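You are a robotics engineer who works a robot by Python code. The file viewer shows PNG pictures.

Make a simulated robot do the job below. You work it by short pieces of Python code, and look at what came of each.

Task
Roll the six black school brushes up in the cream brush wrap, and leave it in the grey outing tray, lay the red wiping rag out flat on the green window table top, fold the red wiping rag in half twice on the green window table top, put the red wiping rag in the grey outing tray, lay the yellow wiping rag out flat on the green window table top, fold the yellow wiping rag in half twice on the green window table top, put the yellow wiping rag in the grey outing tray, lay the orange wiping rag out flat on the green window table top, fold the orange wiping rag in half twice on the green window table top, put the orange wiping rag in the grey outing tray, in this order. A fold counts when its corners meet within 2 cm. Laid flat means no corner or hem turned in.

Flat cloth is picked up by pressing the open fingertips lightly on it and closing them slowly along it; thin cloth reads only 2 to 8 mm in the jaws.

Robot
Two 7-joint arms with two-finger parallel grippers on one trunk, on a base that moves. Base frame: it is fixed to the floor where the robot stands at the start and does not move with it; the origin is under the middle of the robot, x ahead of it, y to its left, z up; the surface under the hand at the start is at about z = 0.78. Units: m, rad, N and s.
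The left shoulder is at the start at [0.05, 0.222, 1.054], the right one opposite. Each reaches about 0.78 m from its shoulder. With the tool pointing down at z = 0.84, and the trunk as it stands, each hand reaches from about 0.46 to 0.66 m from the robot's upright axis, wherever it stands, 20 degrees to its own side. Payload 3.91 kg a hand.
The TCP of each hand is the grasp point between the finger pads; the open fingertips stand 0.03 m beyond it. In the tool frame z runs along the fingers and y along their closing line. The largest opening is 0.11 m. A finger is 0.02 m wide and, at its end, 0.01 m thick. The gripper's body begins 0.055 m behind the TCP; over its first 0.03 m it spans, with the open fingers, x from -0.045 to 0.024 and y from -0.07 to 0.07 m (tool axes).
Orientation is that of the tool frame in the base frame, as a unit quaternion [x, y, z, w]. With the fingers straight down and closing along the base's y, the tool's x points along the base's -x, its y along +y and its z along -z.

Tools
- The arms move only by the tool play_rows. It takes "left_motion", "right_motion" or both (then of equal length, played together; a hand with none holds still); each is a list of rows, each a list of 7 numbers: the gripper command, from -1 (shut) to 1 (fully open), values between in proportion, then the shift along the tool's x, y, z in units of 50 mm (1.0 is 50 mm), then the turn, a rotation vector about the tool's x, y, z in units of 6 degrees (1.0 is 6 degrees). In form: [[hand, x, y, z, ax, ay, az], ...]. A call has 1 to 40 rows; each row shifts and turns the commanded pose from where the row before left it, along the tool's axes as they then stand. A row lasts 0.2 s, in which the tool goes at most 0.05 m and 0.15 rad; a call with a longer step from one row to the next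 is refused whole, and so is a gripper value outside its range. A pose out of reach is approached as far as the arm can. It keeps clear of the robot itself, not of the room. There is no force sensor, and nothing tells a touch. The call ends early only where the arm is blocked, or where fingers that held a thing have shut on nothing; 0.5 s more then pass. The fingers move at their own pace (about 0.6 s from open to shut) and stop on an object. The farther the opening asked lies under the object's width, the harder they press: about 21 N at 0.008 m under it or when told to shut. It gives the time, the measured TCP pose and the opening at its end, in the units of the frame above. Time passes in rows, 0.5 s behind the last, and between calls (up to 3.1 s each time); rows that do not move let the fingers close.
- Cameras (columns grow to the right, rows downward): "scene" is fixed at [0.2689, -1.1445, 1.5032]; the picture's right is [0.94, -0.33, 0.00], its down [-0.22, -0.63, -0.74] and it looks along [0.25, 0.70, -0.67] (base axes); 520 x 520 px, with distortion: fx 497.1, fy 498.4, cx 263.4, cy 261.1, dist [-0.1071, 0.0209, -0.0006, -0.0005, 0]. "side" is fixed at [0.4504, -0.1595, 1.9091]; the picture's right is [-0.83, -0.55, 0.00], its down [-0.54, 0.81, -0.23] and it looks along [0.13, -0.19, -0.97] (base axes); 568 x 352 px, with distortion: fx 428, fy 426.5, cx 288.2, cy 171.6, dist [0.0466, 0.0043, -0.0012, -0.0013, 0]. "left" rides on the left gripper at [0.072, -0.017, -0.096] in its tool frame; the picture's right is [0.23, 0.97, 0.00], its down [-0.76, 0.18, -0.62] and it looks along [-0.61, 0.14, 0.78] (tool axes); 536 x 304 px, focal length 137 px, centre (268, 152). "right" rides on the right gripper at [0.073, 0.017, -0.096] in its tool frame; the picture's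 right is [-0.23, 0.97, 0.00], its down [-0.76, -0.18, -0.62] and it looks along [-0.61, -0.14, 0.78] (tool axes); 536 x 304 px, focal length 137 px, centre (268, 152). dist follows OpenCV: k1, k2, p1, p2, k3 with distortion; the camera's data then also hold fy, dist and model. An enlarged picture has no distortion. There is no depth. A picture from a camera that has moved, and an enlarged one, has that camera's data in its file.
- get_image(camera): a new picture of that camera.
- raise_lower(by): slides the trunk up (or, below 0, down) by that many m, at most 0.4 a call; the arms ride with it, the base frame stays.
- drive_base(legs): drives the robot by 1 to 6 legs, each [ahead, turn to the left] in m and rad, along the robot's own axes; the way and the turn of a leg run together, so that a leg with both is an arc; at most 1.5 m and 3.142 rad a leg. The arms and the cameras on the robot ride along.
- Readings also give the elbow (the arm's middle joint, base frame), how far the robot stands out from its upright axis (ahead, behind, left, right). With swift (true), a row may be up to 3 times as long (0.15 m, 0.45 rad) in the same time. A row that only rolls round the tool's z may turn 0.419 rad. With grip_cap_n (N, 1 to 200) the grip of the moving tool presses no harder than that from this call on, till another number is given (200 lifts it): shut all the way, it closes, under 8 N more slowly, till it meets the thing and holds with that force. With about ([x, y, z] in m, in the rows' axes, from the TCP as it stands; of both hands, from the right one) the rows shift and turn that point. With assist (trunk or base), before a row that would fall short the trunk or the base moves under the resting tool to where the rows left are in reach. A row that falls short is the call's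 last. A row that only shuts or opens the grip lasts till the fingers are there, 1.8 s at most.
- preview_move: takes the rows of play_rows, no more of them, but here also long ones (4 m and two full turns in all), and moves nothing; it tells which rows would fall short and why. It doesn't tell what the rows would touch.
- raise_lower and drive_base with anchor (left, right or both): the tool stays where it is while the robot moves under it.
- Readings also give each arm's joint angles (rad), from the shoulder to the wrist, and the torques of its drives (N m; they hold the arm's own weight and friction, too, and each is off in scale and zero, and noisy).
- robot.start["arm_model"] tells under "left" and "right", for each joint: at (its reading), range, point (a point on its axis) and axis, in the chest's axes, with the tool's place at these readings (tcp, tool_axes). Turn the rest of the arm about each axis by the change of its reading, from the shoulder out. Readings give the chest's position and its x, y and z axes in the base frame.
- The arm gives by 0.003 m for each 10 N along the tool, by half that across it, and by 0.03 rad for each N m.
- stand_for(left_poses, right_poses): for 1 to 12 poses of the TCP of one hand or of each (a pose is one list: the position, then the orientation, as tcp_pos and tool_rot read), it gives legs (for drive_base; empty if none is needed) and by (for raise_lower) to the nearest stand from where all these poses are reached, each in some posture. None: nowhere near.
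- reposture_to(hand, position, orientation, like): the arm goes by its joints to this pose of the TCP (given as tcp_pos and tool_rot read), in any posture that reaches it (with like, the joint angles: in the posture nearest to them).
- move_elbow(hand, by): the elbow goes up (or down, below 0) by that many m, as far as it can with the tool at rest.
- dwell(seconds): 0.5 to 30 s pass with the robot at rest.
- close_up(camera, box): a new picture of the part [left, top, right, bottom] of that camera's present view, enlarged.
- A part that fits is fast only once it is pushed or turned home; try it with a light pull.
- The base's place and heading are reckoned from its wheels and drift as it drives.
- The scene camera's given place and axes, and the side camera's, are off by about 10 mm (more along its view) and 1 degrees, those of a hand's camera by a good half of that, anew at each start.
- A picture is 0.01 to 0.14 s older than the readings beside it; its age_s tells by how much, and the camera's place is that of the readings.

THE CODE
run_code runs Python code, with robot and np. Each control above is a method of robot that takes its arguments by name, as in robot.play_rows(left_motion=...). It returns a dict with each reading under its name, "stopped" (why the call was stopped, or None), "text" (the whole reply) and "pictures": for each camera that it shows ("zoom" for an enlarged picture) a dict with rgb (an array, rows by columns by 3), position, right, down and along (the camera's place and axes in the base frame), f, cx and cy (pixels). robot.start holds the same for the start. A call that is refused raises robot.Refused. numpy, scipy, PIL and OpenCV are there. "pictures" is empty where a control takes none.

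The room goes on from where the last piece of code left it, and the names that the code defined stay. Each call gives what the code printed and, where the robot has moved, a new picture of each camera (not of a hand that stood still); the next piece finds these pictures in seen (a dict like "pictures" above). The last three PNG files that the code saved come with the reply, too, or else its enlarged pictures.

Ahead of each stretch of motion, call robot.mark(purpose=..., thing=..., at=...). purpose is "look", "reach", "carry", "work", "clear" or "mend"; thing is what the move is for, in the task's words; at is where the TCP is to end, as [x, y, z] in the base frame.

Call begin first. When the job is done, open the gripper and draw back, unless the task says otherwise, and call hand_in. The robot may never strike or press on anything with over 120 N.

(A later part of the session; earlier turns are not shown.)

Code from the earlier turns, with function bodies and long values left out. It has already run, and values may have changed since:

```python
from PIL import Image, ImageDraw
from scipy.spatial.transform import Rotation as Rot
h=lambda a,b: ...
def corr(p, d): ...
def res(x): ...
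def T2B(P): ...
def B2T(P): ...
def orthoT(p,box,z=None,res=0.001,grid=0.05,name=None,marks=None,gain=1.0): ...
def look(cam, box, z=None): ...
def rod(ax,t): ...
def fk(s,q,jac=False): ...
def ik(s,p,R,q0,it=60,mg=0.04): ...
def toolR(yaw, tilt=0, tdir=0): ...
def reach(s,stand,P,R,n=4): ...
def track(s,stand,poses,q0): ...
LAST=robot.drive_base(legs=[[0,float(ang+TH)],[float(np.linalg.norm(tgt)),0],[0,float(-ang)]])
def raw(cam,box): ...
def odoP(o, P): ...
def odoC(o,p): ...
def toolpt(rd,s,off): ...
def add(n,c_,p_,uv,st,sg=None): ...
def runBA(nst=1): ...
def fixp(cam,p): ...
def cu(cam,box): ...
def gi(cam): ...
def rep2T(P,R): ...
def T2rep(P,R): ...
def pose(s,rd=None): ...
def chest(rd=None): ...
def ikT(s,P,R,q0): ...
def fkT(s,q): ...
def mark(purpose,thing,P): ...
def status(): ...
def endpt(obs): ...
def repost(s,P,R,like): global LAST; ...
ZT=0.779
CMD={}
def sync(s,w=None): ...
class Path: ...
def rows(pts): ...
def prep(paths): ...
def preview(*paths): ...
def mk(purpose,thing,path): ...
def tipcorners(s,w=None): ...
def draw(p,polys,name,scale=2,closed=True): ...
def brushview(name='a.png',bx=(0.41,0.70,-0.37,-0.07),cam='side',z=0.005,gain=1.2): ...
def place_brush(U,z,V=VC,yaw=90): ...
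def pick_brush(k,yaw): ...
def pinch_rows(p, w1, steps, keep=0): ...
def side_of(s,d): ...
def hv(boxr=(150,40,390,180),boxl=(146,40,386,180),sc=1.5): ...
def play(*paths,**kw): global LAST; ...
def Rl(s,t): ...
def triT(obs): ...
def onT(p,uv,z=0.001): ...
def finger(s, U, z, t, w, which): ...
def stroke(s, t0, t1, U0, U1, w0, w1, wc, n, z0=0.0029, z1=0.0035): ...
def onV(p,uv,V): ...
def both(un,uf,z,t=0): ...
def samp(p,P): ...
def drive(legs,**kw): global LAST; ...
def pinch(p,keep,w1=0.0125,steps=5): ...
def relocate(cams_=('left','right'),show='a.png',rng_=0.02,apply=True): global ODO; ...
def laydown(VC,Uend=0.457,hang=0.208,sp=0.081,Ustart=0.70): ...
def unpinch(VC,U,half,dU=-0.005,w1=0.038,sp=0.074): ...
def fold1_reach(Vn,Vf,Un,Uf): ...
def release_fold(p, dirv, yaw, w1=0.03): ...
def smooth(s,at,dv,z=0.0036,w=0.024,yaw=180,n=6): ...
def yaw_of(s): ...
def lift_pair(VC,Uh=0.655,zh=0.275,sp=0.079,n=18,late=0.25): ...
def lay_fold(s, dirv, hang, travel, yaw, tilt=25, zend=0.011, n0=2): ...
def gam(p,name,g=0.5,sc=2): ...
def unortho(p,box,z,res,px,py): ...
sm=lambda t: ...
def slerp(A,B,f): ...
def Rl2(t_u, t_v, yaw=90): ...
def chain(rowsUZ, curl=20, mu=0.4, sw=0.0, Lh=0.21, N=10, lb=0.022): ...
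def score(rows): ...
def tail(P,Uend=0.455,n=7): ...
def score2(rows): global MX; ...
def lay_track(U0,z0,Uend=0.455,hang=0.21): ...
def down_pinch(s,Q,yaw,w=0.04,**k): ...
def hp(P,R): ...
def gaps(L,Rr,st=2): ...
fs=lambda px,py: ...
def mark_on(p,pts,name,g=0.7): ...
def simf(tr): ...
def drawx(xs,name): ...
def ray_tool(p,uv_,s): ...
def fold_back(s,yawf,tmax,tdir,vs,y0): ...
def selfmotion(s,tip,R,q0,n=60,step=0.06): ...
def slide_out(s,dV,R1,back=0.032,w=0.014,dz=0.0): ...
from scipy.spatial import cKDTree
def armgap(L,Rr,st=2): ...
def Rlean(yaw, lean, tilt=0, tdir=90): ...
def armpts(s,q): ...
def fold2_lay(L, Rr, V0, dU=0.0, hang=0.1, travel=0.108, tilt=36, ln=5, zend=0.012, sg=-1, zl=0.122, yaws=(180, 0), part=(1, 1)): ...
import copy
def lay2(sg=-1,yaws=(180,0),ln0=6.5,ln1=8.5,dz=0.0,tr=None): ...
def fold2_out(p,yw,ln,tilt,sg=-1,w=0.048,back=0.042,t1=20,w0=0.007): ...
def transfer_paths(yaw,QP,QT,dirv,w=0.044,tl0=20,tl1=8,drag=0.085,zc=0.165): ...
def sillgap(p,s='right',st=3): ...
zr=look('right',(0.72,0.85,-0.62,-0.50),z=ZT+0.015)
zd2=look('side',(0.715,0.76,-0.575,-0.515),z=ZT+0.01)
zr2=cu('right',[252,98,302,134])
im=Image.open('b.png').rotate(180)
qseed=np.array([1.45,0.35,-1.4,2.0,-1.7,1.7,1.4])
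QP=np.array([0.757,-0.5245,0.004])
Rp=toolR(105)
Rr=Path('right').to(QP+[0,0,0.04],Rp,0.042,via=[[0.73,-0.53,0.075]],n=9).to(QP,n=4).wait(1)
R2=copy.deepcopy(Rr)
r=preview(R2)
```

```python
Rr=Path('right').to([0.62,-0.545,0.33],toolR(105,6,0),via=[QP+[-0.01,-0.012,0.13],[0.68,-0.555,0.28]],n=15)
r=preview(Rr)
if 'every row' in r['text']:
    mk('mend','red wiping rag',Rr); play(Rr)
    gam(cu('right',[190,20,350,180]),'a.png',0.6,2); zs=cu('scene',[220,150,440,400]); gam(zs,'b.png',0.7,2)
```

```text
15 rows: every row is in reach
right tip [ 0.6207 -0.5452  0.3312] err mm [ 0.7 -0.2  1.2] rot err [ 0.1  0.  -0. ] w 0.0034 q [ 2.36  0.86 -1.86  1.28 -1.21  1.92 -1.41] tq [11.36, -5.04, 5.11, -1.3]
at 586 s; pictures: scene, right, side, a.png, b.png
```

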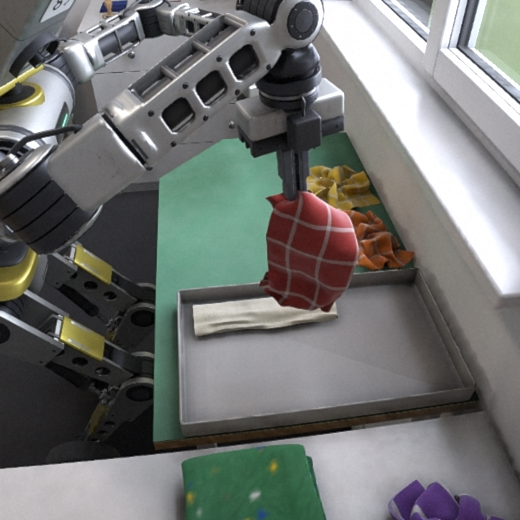

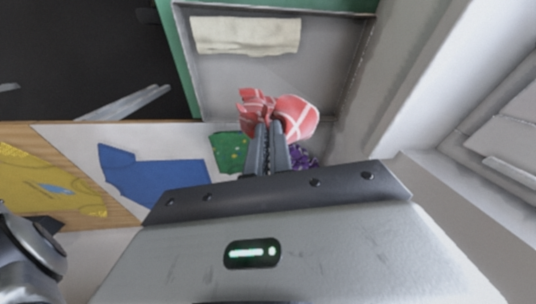

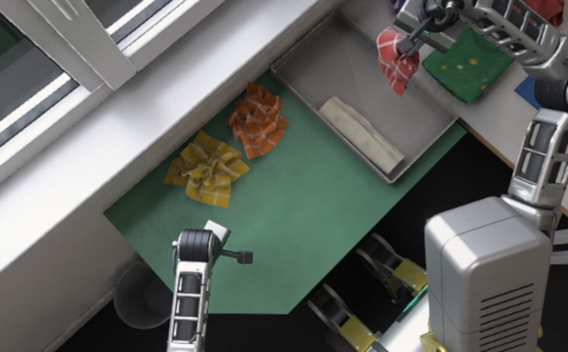

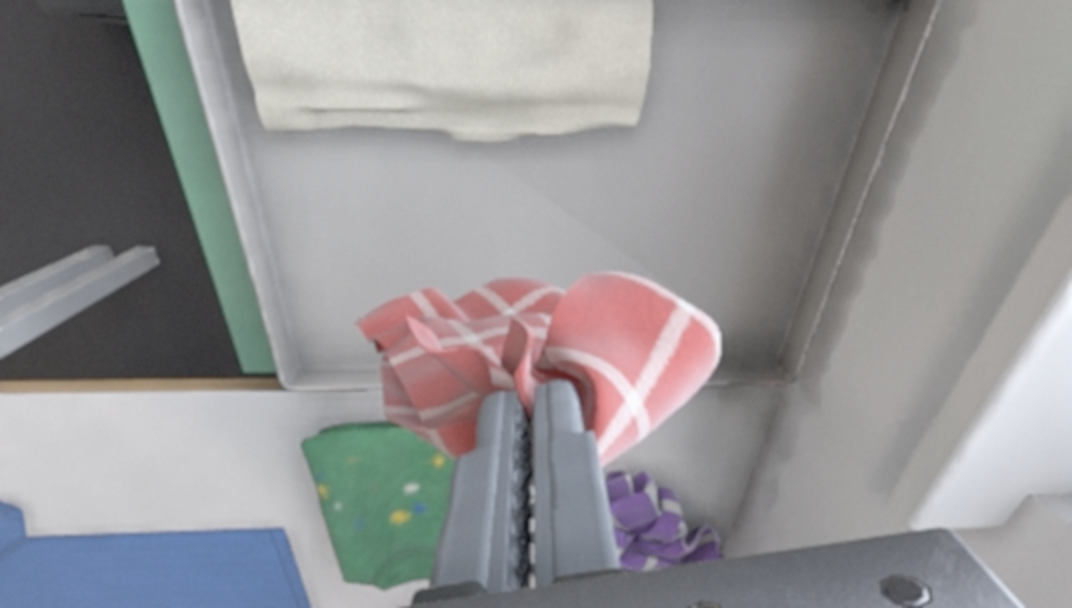

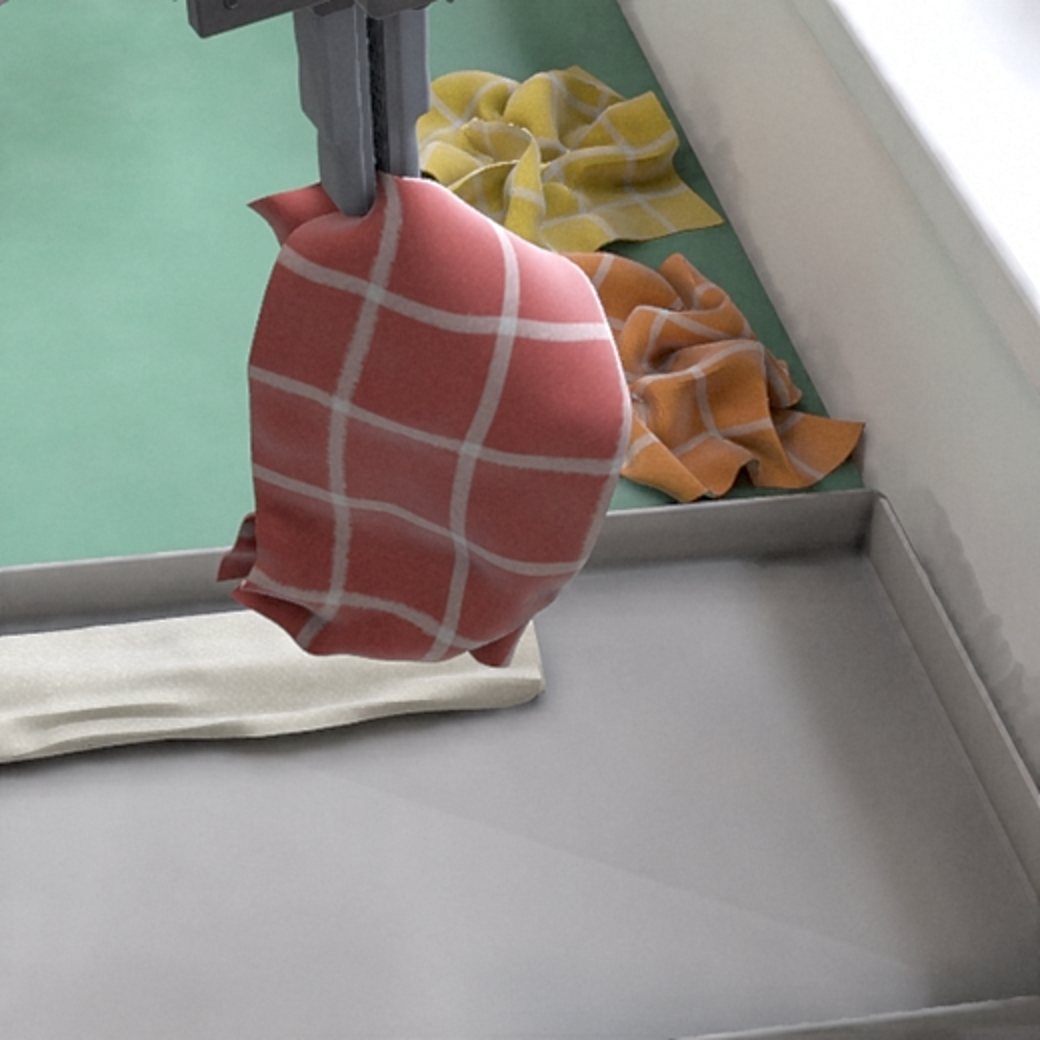

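```python
Rr=Path('right').to([0.61,-0.235,0.35],toolR(45),n=14)
L=Path('left').to([0.53,-0.085,0.17],toolR(128,52,-55),0.02,via=[[0.56,0.0,0.16]],n=14)
armgap(L,Rr,3); r=preview(L,Rr)
if 'every row' in r['text']:
    mk('mend','red wiping rag',Rr); play(L,Rr)
    gam(gi('left'),'a.png',0.6,2); zs=cu('scene',[200,50,350,250]); gam(zs,'b.png',0.7,2); gam(cu('right',[190,20,350,180]),'c.png',0.6,2)
```

```text
(0, 436, (0.34)) (3, 407, (0.34)) (6, 326, (0.29)) (9, 274, (0.28)) (12, 231, (0.26)) (14, 222, (0.26))
[ 1.7   1.35 -1.56  2.46  1.53 -0.74  0.26] [ 2.35  0.09 -1.88  0.97 -0.81  1.84  0.08]
14 rows: every row is in reach
left tip [ 0.5307 -0.0849  0.1709] err mm [0.7 0.1 0.9] rot err [-0.2  0.   0.3] w 0.0198 q [ 1.65  1.35 -1.52  2.46  1.52 -0.74  0.27] tq [5.87, 0.04, 4.82, -0.61]
right tip [ 0.6094 -0.2348  0.3502] err mm [-0.6  0.2  0.2] rot err [-0.2 -0.1  0.2] w 0.0034 q [ 2.36  0.09 -1.9   0.97 -0.79  1.83  0.08] tq [12.96, 3.1, 3.99, -2.84]
at 594 s; pictures: scene, right, left, side, a.png, b.png, c.png
```

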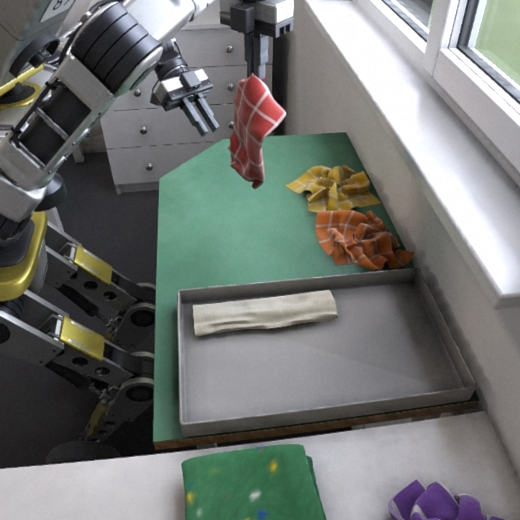

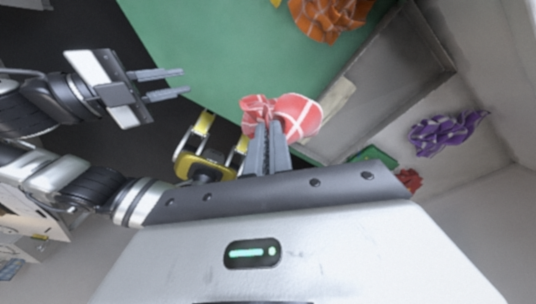

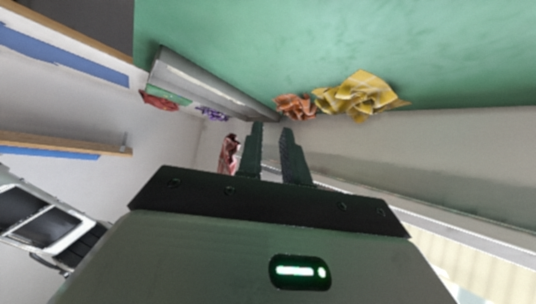

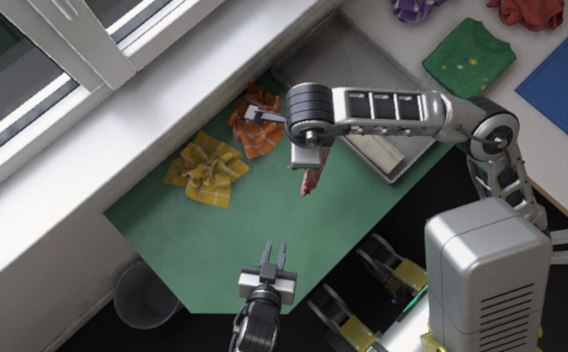

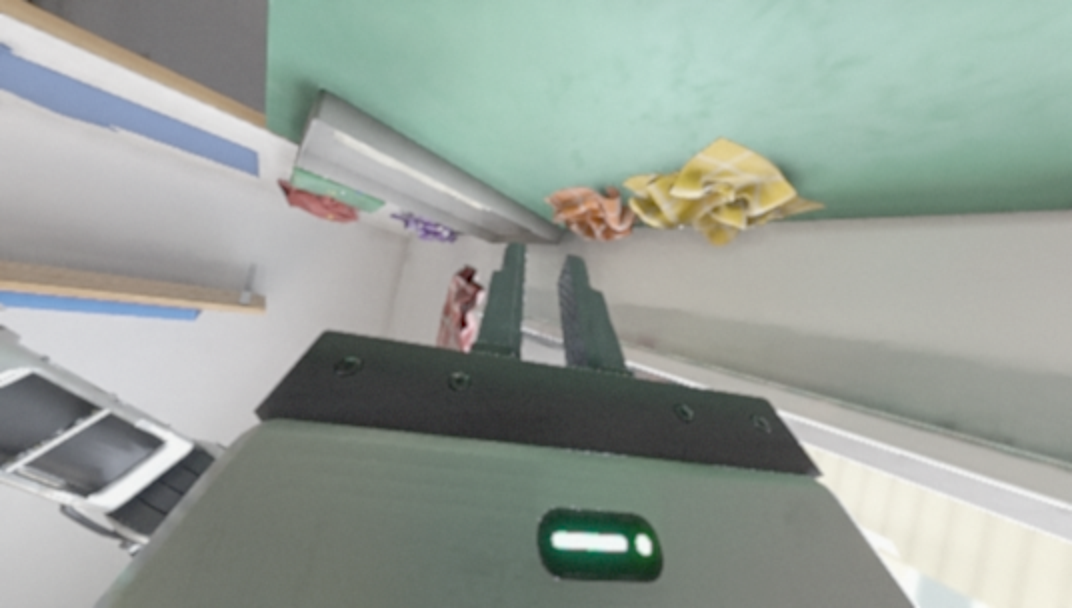

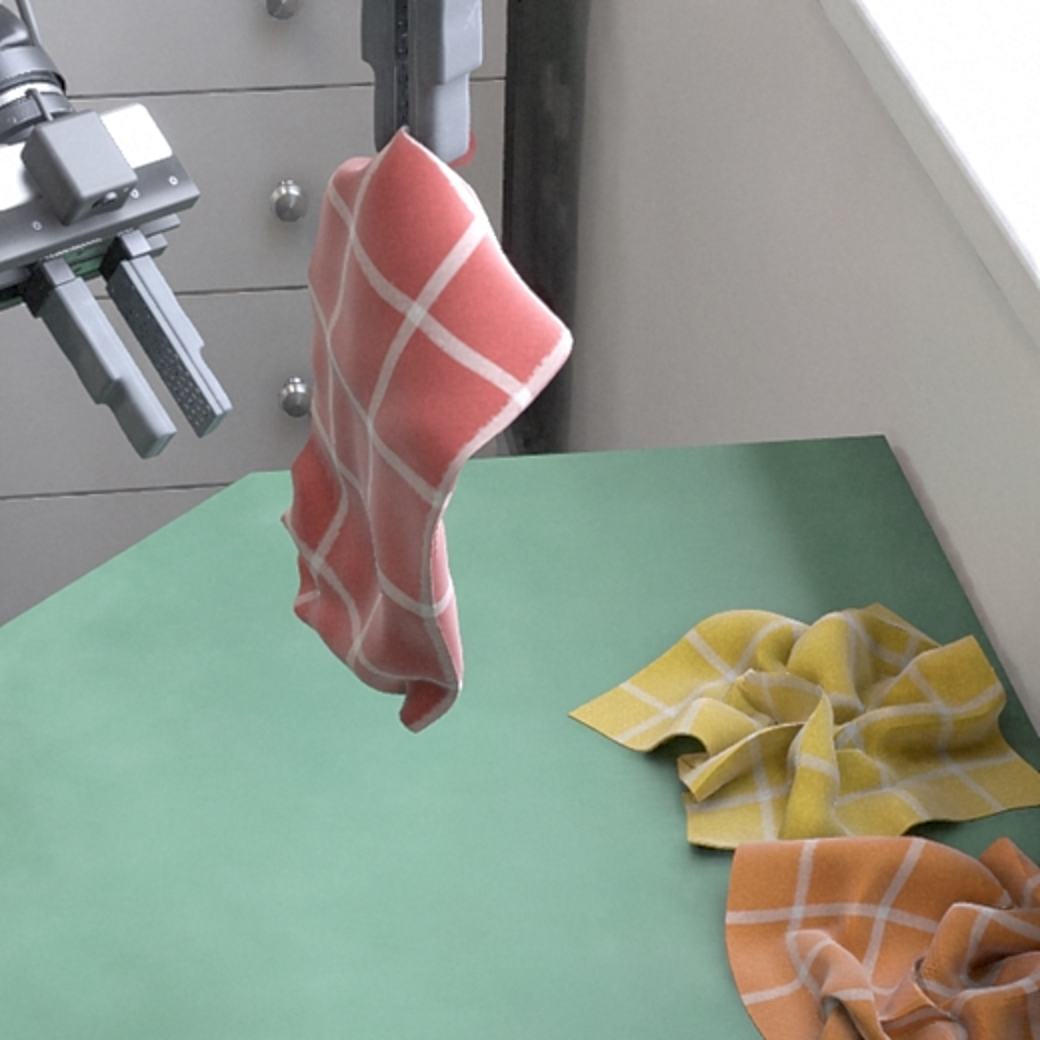

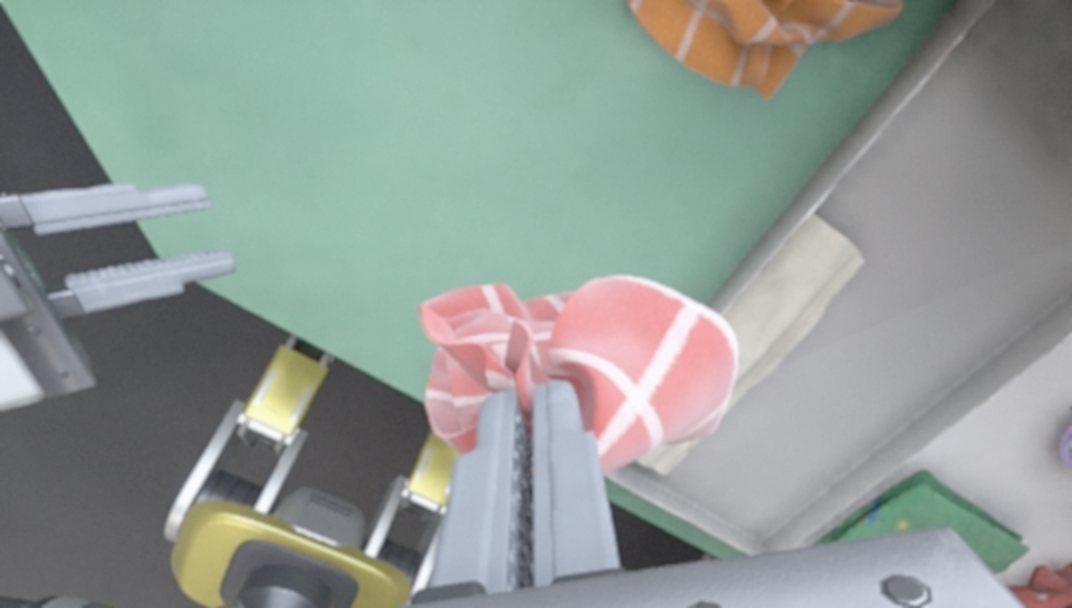

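```python
zl=cu('left',[205,125,260,178]); gam(zl,'a.png',0.55,2)
zs=cu('scene',[220,125,275,195]); gam(zs,'b.png',0.65,2)
zd=cu('side',[290,160,335,205]); gam(zd,'c.png',0.65,2)
```

```text
at 597 s; pictures: a.png, b.png, c.png
```

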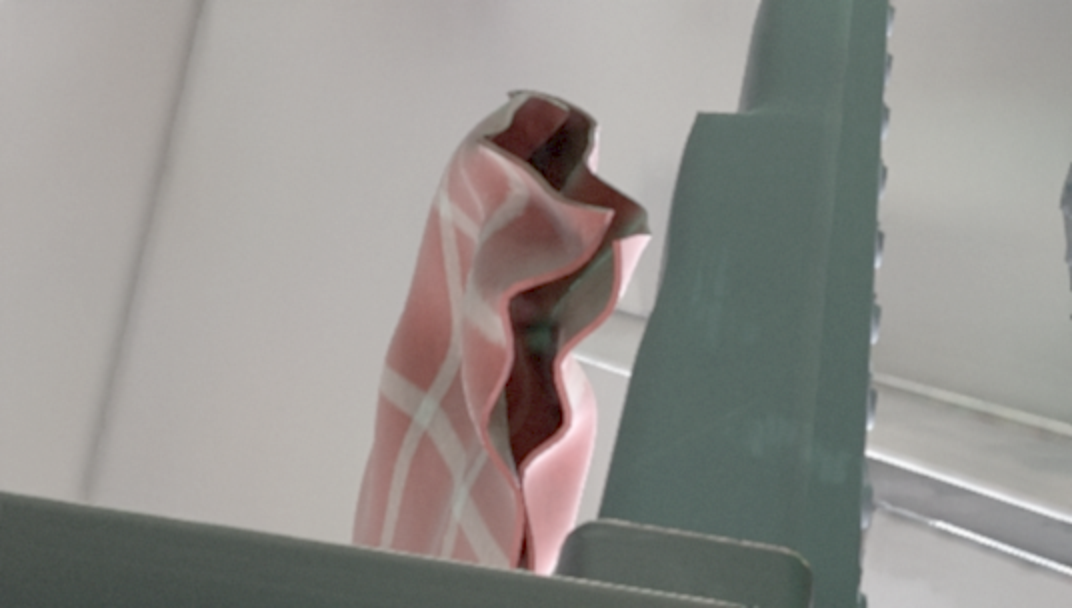

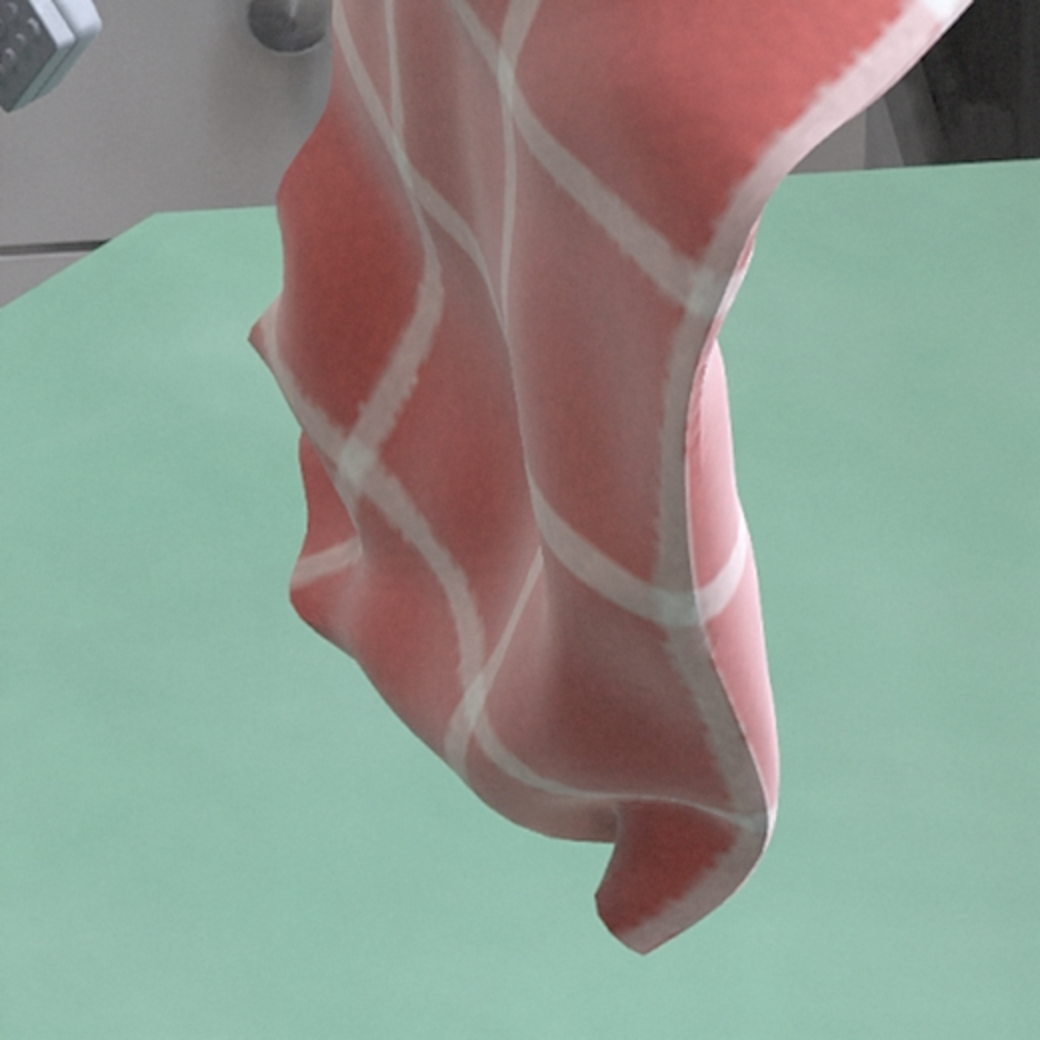

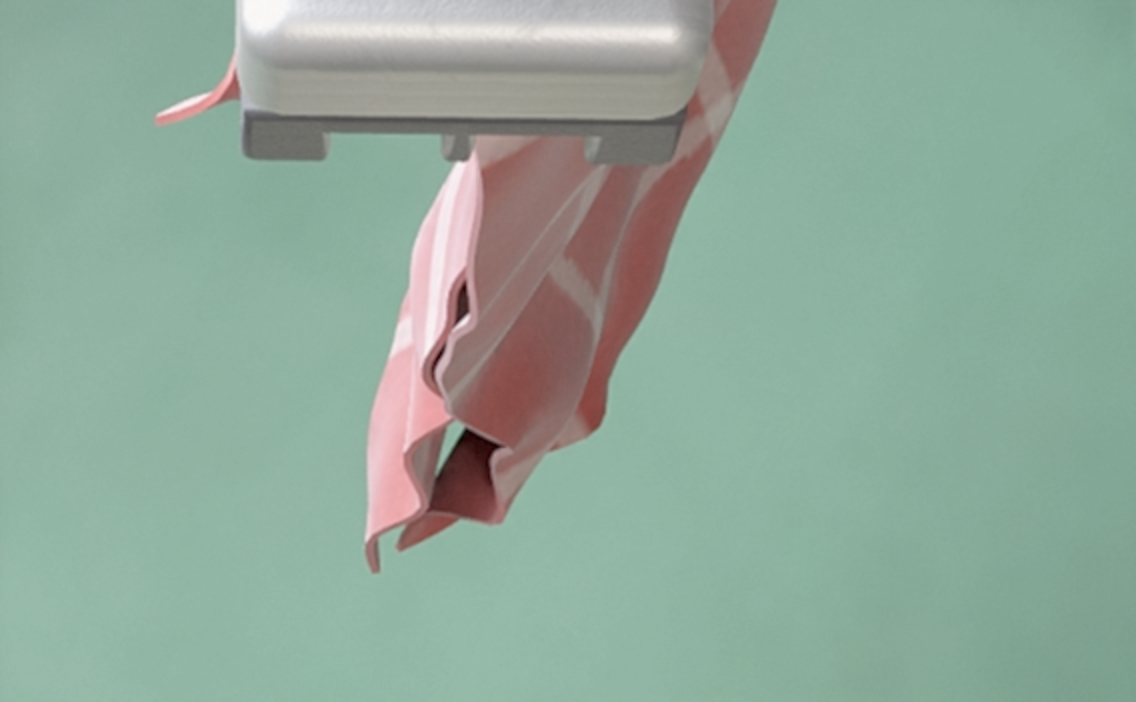

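```python
zr=cu('right',[190,20,350,180]); zs_old=cu('scene',[220,150,440,400])
Pn,Rn,_=CMD['right']; Po=np.array([0.6207,-0.5452,0.3312]); Ro=toolR(105,6,0)
def ray_T(p,uv_):
    c=B2T(np.array(p['position']))-[0,0,ZT]; X=onT(p,uv_,c[2]-0.1); d=X-c; return c,d/np.linalg.norm(d)
def meet(r1,r2):
    (a,u),(b,v)=r1,r2; t=np.linalg.lstsq(np.c_[u,-v],b-a,rcond=None)[0]; A=a+u*t[0]; B=b+v*t[1]; return (A+B)/2,np.linalg.norm(A-B)
def old_to_now(r): return (Pn+Rn@Ro.T@(r[0]-Po),Rn@Ro.T@r[1])
for nm,a,b in[('c2',(248,203),(410,318)),('c2 hem low',(280,240),(437,352))]:
    X,e=meet(old_to_now(ray_T(zs_old,h(*a))),ray_T(zr,h(*b))); print(nm,X.round(4),round(e,4),'tool',((X-Pn)@Rn).round(4))
zr2=cu('right',[232,88,277,133]); gam(zr2,'a.png',1.3,2)
```

```text
c2 [ 0.6108 -0.1936  0.3366] 0.0021 tool [ 0.0298 -0.0287  0.0134]
c2 hem low [ 0.6033 -0.2058  0.33  ] 0.0042 tool [ 0.0159 -0.0253  0.02  ]
at 597 s; pictures: a.png
```

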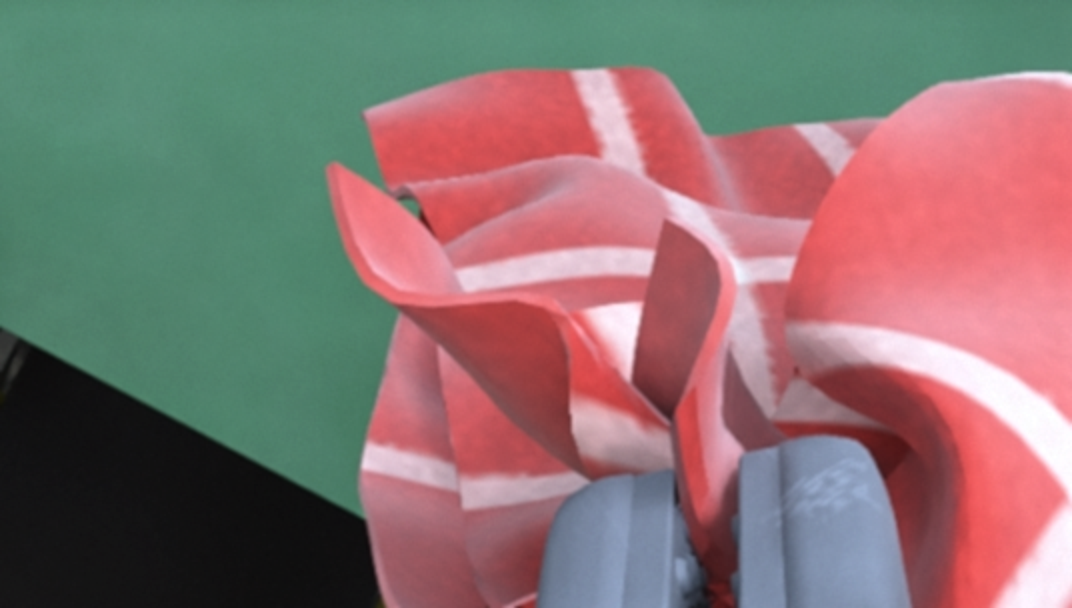

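```python
zd=cu('side',[290,160,335,205]); zd2=cu('side',[286,158,304,174]); gam(zd2,'a.png',0.8,2)
X,e=triT([(zd,h(157,121)),(zr2,h(668,220))]); print('c1',X,e,((X-Pn)@Rn).round(4))
for a,b in[((212,95),(725,275)),((238,60),(685,410)),((238,97),(635,380)),((212,95),(635,380))]:
    X,e=triT([(zd,h(*a)),(zr2,h(*b))]); print(a,b,X,e,((X-Pn)@Rn).round(4))
zs2=cu('scene',[235,55,280,100]); gam(zs2,'b.png',0.7,2)
```

```text
c1 [ 0.6175 -0.2095  0.3085] [0.0125 0.0125] [ 0.0233 -0.0127  0.0415]
(212, 95) (725, 275) [ 0.6157 -0.2166  0.3101] [0.0124 0.0124] [ 0.017  -0.009   0.0399]
(238, 60) (685, 410) [ 0.6123 -0.216   0.3358] [0.0111 0.0111] [ 0.0151 -0.0118  0.0142]
(238, 97) (635, 380) [ 0.6097 -0.2134  0.328 ] [0.0103 0.0103] [ 0.0151 -0.0155  0.022 ]
(212, 95) (635, 380) [ 0.6114 -0.2115  0.3324] [0.0113 0.0113] [ 0.0176 -0.0156  0.0176]
at 597 s; pictures: a.png, b.png
```

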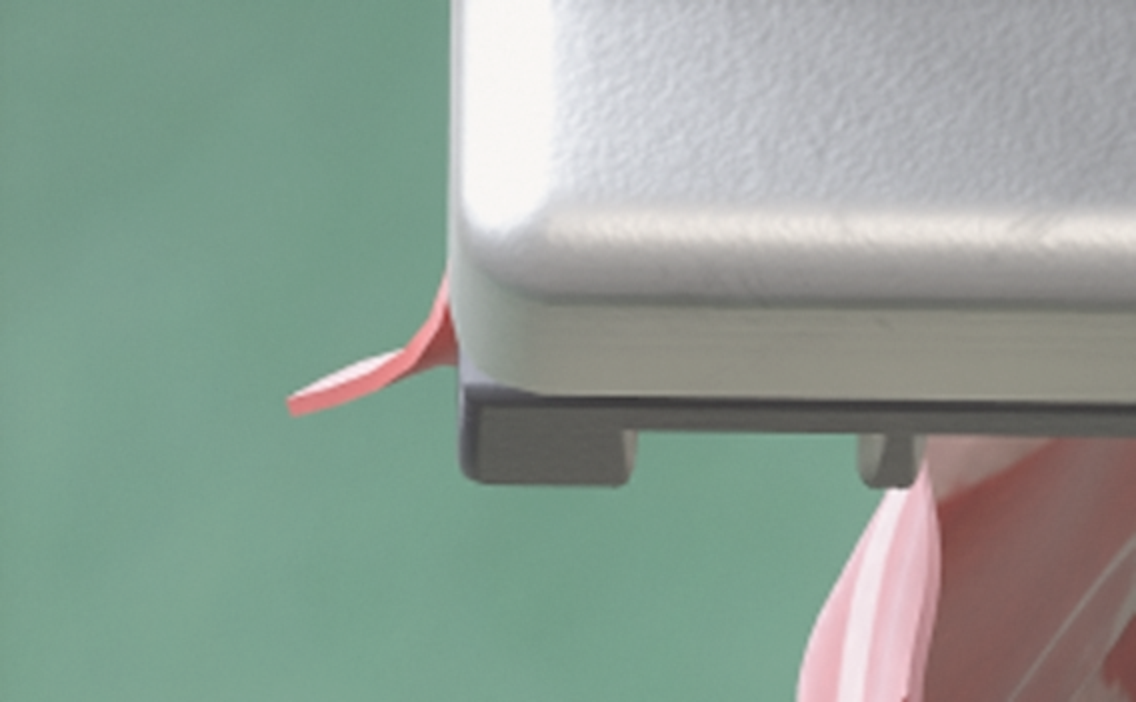

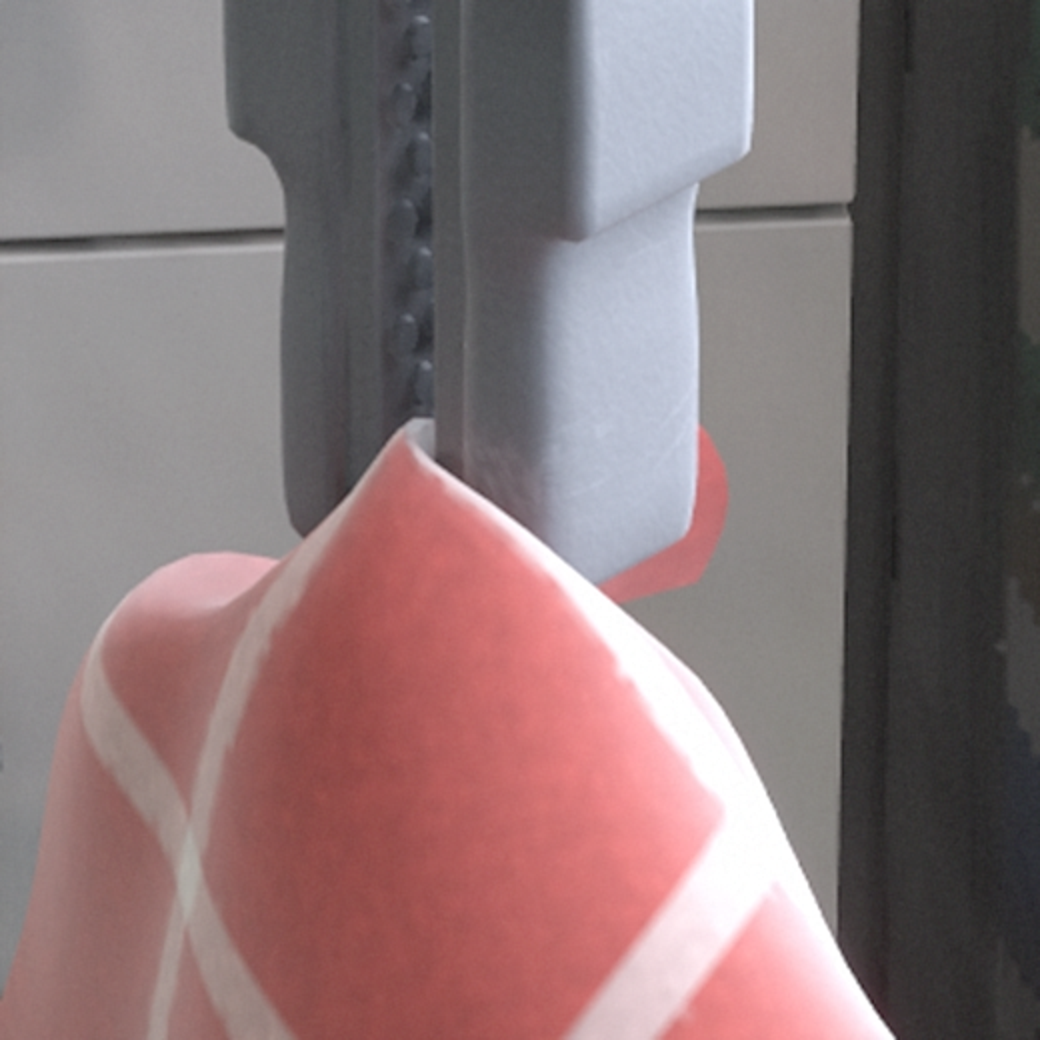

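```python
def show(nm,obs):
    X,e=triT(obs); print(nm,X,e,'tool',((X-Pn)@Rn).round(4)); return X
c2=show('c2',[(zd2,h(290,408)),(zr2,h(332,165))])
show('c2 top hem',[(zd2,h(410,358)),(zr2,h(385,290))])
c1=show('c1',[(zs2,h(698,580)),(zr2,h(668,220))])
show('c1 bulge',[(zs2,h(728,490)),(zr2,h(728,280))])
show('c1 top',[(zs2,h(702,428)),(zr2,h(700,380))])
show('c1 low',[(zs2,h(605,600)),(zr2,h(635,380))])
```

```text
c2 [ 0.6132 -0.1931  0.3313] [0.0003 0.0003] tool [ 0.0319 -0.0274  0.0187]
c2 top hem [ 0.6091 -0.2002  0.3378] [0.001 0.001] tool [ 0.024  -0.0252  0.0122]
c1 [ 0.6274 -0.2174  0.3392] [0.0012 0.0012] tool [ 0.0247 -0.0001  0.0108]
c1 bulge [ 0.6289 -0.222   0.3481] [0.0013 0.0013] tool [0.0226 0.0042 0.0019]
c1 top [ 0.6252 -0.2233  0.3543] [0.0028 0.0028] tool [ 0.019   0.0025 -0.0043]
c1 low [ 0.6177 -0.222   0.3409] [0.0032 0.0032] tool [ 0.0146 -0.0037  0.0091]
at 597 s; pictures: none, as the robot has not moved
```

```python
c2t=np.array([0.0319,-0.0274,0.0187]); hem_t=np.array([0.024,-0.0252,0.0122])
ql=np.array(LAST['left_joint angles']); qr=np.array(LAST['right_joint angles'])
for hd in(-120,-100,-80,-60,-45):
    Rq=toolR(45+(hd+120),35,hd+180); Pq=np.array([0.60,-0.25,0.33]); C=Pq+Rq@c2t
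    q2,ok2=ikT('right',Pq-0.03*Rq[:,2]+[0,0,ZT],Rq,qr)
    for d7 in(np.pi,-np.pi):
        Rg=toolR(hd,85,hd); q0=ql.copy(); q0[6]=np.clip(q0[6]+d7,-2.9,2.9)
        q,ok=ikT('left',C+0.018*Rg[:,2]-0.03*Rg[:,2]+[0,0,ZT],Rg,q0)
        g=cKDTree(armpts('right',q2)[0]).query(armpts('left',q)[0])[0].min()
        print(hd,C.round(3),ok,q.round(2),'| right',ok2,q2.round(2),'gap',round(g,3))
```

```text
-120 [ 0.605 -0.205  0.336] True [ 1.53  0.43 -1.19  1.16  2.82 -1.45  1.89] | right True [ 2.39  0.66 -1.84  1.72 -0.9   1.12  0.25] gap 0.125
-120 [ 0.605 -0.205  0.336] False [ 1.05 -0.24  0.17  1.82  1.78 -1.97 -2.96] | right True [ 2.39  0.66 -1.84  1.72 -0.9   1.12  0.25] gap 0.102
-100 [ 0.589 -0.206  0.336] True [ 1.48  0.69 -1.18  1.63  2.71 -0.93  2.07] | right True [ 2.24  0.65 -1.72  1.56 -0.78  1.27 -0.19] gap 0.124
-100 [ 0.589 -0.206  0.336] False [ 0.98  0.54 -0.46  2.02  1.75 -1.03 -2.96] | right True [ 2.24  0.65 -1.72  1.56 -0.78  1.27 -0.19] gap 0.125
-80 [ 0.575 -0.212  0.336] True [ 1.53  0.86 -1.24  2.01  2.28 -0.44  2.56] | right True [ 2.12  0.56 -1.64  1.35 -0.69  1.48 -0.57] gap 0.124
-80 [ 0.575 -0.212  0.336] False [ 1.38  0.82 -1.08  2.16  1.5  -0.42 -2.96] | right True [ 2.12  0.56 -1.64  1.35 -0.69  1.48 -0.57] gap 0.123
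-60 [ 0.563 -0.223  0.336] True [ 2.61  0.61 -2.4   2.28  2.41  0.43  2.95] | right True [ 2.05  0.42 -1.58  1.11 -0.65  1.74 -0.92] gap 0.124
-60 [ 0.563 -0.223  0.336] True [ 1.63  0.85 -1.31  2.28  0.83 -0.5  -2.19] | right True [ 2.05  0.42 -1.58  1.11 -0.65  1.74 -0.92] gap 0.124
-45 [ 0.558 -0.233  0.336] False [ 0.59 -0.36 -0.3   2.39  0.35 -1.6   2.96] | right True [ 2.02  0.28 -1.56  0.89 -0.66  1.94 -1.18] gap 0.131
-45 [ 0.558 -0.233  0.336] True [ 1.67  0.69 -1.32  2.39  0.5  -0.97 -1.82] | right True [ 2.02  0.28 -1.56  0.89 -0.66  1.94 -1.18] gap 0.124
at 597 s; pictures: none, as the robot has not moved
```

```python
hd=-100
Rq=toolR(65,35,80); Pq=np.array([0.60,-0.25,0.335]); C=Pq+Rq@c2t; Rg=toolR(260,85,hd); H=C-0.05*Rg[:,2]
n=21; L=Path('left'); P0=L.end[0]
for k in range(1,n+1):
    t=k/n; e=0.8*t+0.2*sm(t); L.add(P0+(H-P0)*sm(t)+[0,0.02*np.sin(np.pi*t),0],toolR(128+132*e,52+33*e,-55-45*e),0.02+0.006*t)
Rr=Path('right').to(Pq,Rq,n=10)
print(max(Rot.from_matrix(a[1].T@b[1]).magnitude() for a,b in zip(L.pts,L.pts[1:])))
armgap(L,Rr,3); r=preview(L,Rr)
if 'every row' in r['text']:
    mk('mend','red wiping rag',L); play(L,Rr)
    zl=cu('left',[215,70,325,160]); gam(zl,'a.png',0.8,2); zr=cu('right',[200,60,310,150]); gam(zr,'b.png',1.0,2)
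    zd=look('side',(0.55,0.65,-0.27,-0.14),z=ZT+0.335); gam(zd,'c.png',0.8,2)
```

```text
0.15543339535598438
(0, 222, (0.26)) (3, 231, (0.27)) (6, 220, (0.3)) (9, 226, (0.33)) (12, 210, (0.37)) (15, 198, (0.39)) (18, 191, (0.45)) (21, 187, (0.45))
[ 1.53  0.82 -1.21  1.55  2.82 -1.1   1.99] [ 2.24  0.64 -1.71  1.55 -0.78  1.29 -0.18]
21 rows: every row is in reach
Traceback (most recent call last):
  File "code232", line 10, in <module>
    mk('mend','red wiping rag',L); play(L,Rr)
                                   ~~~~^^^^^^
  File "code31", line 6, in play
    LAST=robot.play_rows(**{p.s+'_motion':rows(p.pts[i:i+41]) for p in paths},**kw)
Refused: row 10 steps farther than a row can; nothing moved
at 597 s; pictures: scene, side
```

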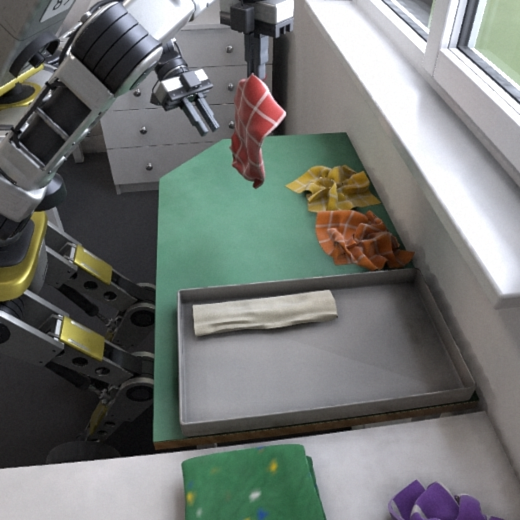

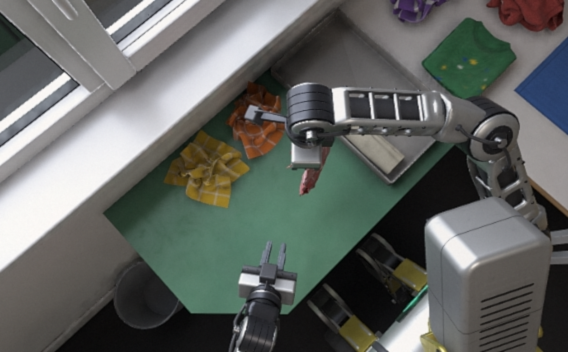

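```python
def stepok(*ps):
    m=0;d=0
    for p in ps:
        for a,b in zip(p.pts,p.pts[1:]):
            m=max(m,Rot.from_matrix(a[1].T@b[1]).magnitude()); d=max(d,np.linalg.norm((b[0]-0.03*b[1][:,2])-(a[0]-0.03*a[1][:,2])))
    print('max step',round(m,3),round(d,3)); return m<0.149 and d<0.0495
n=23; L=Path('left'); P0=L.end[0]
for k in range(1,n+1):
    t=k/n; e=0.8*t+0.2*sm(t); L.add(P0+(H-P0)*sm(t)+[0,0.02*np.sin(np.pi*t),0],toolR(128+132*e,52+33*e,-55-45*e),0.02+0.006*t)
Rr=Path('right').to(Pq,Rq,n=10)
if stepok(L,Rr):
    mk('mend','red wiping rag',L); play(L,Rr)
    zl=cu('left',[215,70,325,160]); gam(zl,'a.png',0.8,2); zr=cu('right',[200,60,310,150]); gam(zr,'b.png',1.0,2)
    zd=look('side',(0.55,0.65,-0.27,-0.14),z=ZT+0.335); gam(zd,'c.png',0.8,2)
```

```text
max step 0.142 0.013
left tip [ 0.5985 -0.1559  0.347 ] err mm [0.5 0.7 1.2] rot err [0.  0.  0.4] w 0.0257 q [ 1.36  0.76 -0.95  1.56  2.62 -1.15  2.14] tq [11.67, 1.43, 5.24, 0.8]
right tip [ 0.6003 -0.2499  0.3356] err mm [0.3 0.1 0.6] rot err [-0.4 -0.1 -0.1] w 0.0034 q [ 2.25  0.64 -1.72  1.55 -0.77  1.29 -0.18] tq [11.34, -0.59, 6.28, -2.49]
at 601 s; pictures: scene, right, left, side, a.png, b.png, c.png
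```

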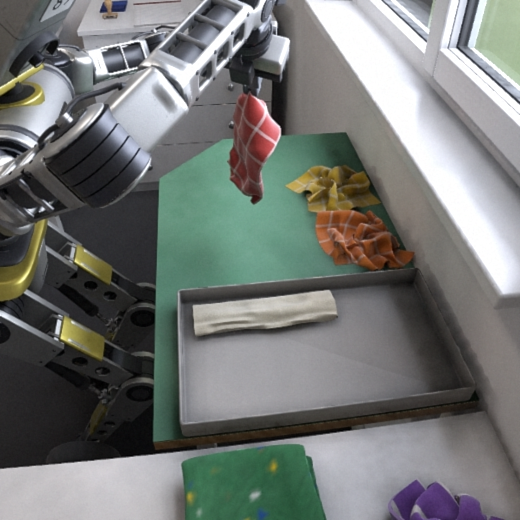

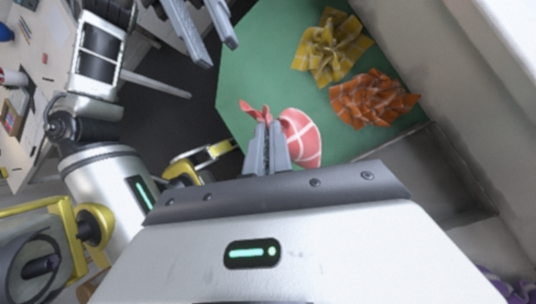

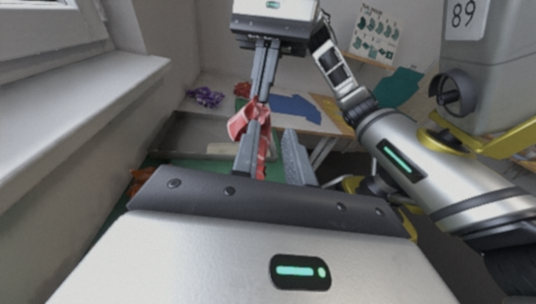

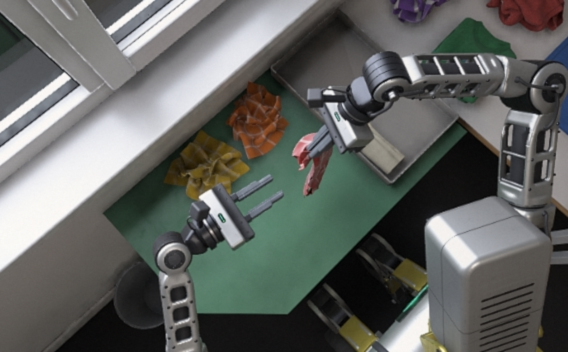

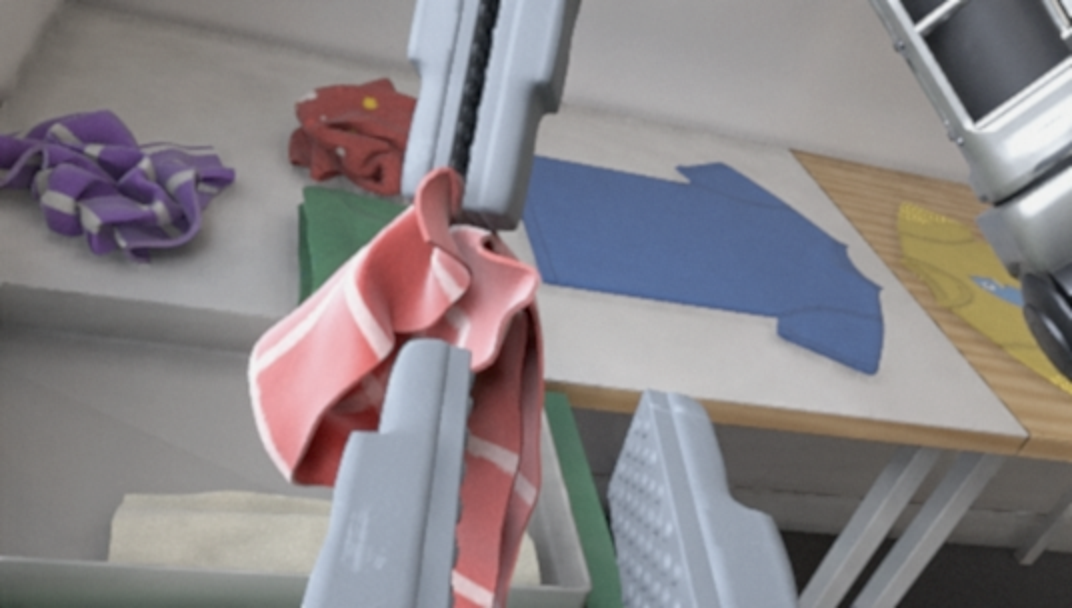

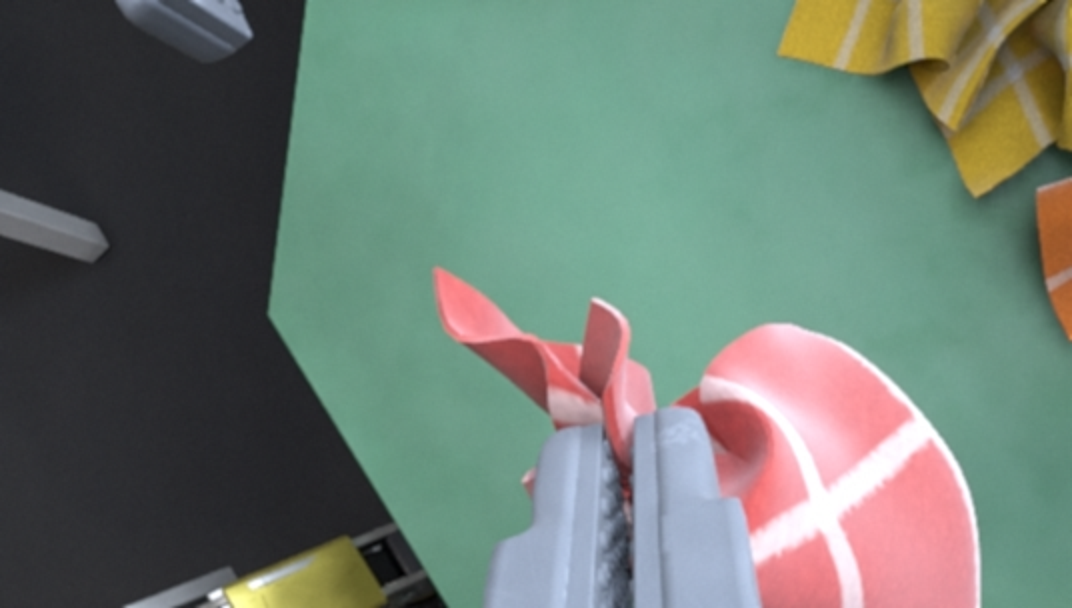

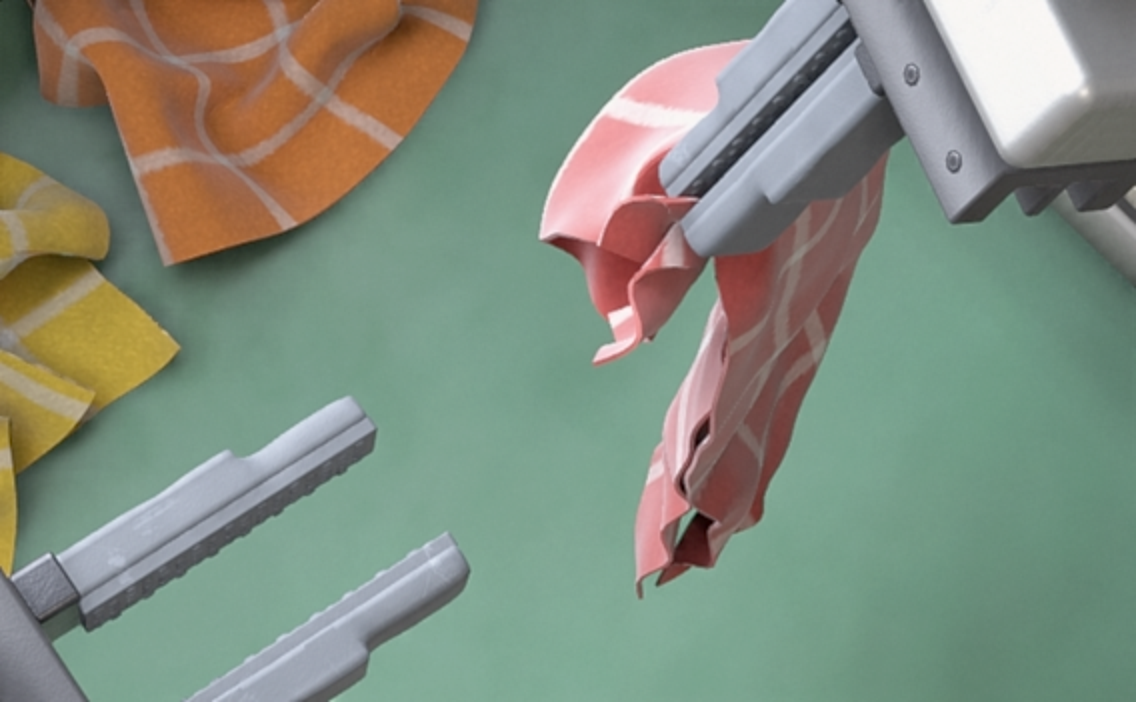

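```python
Pn,Rn,_=CMD['left']
pts_=[show('c2',[(zd,h(597,362)),(zr,h(437,268))]),show('top1',[(zd,h(637,335)),(zr,h(455,335))]),show('top2',[(zd,h(632,283)),(zr,h(540,337))])]
zl2=cu('left',[250,95,285,135]); mark_on(zl2,pts_,'a.png',1.0); im=Image.open('a.png'); im.resize((im.width*2,im.height*2),Image.BICUBIC).save('a.png')
zd2=look('side',(0.575,0.615,-0.245,-0.195),z=ZT+0.335); gam(zd2,'b.png',1.0,2)
```

```text
c2 [ 0.5914 -0.2051  0.3417] [0.0005 0.0005] tool [ 0.0002 -0.0019  0.049 ]
top1 [ 0.589  -0.2159  0.3432] [0.0001 0.0001] tool [ 0.0027 -0.0015  0.0599]
top2 [ 0.5993 -0.2238  0.34  ] [0.0005 0.0005] tool [-0.     -0.013   0.0662]
(304, 536, 3)
at 601 s; pictures: a.png, b.png
```

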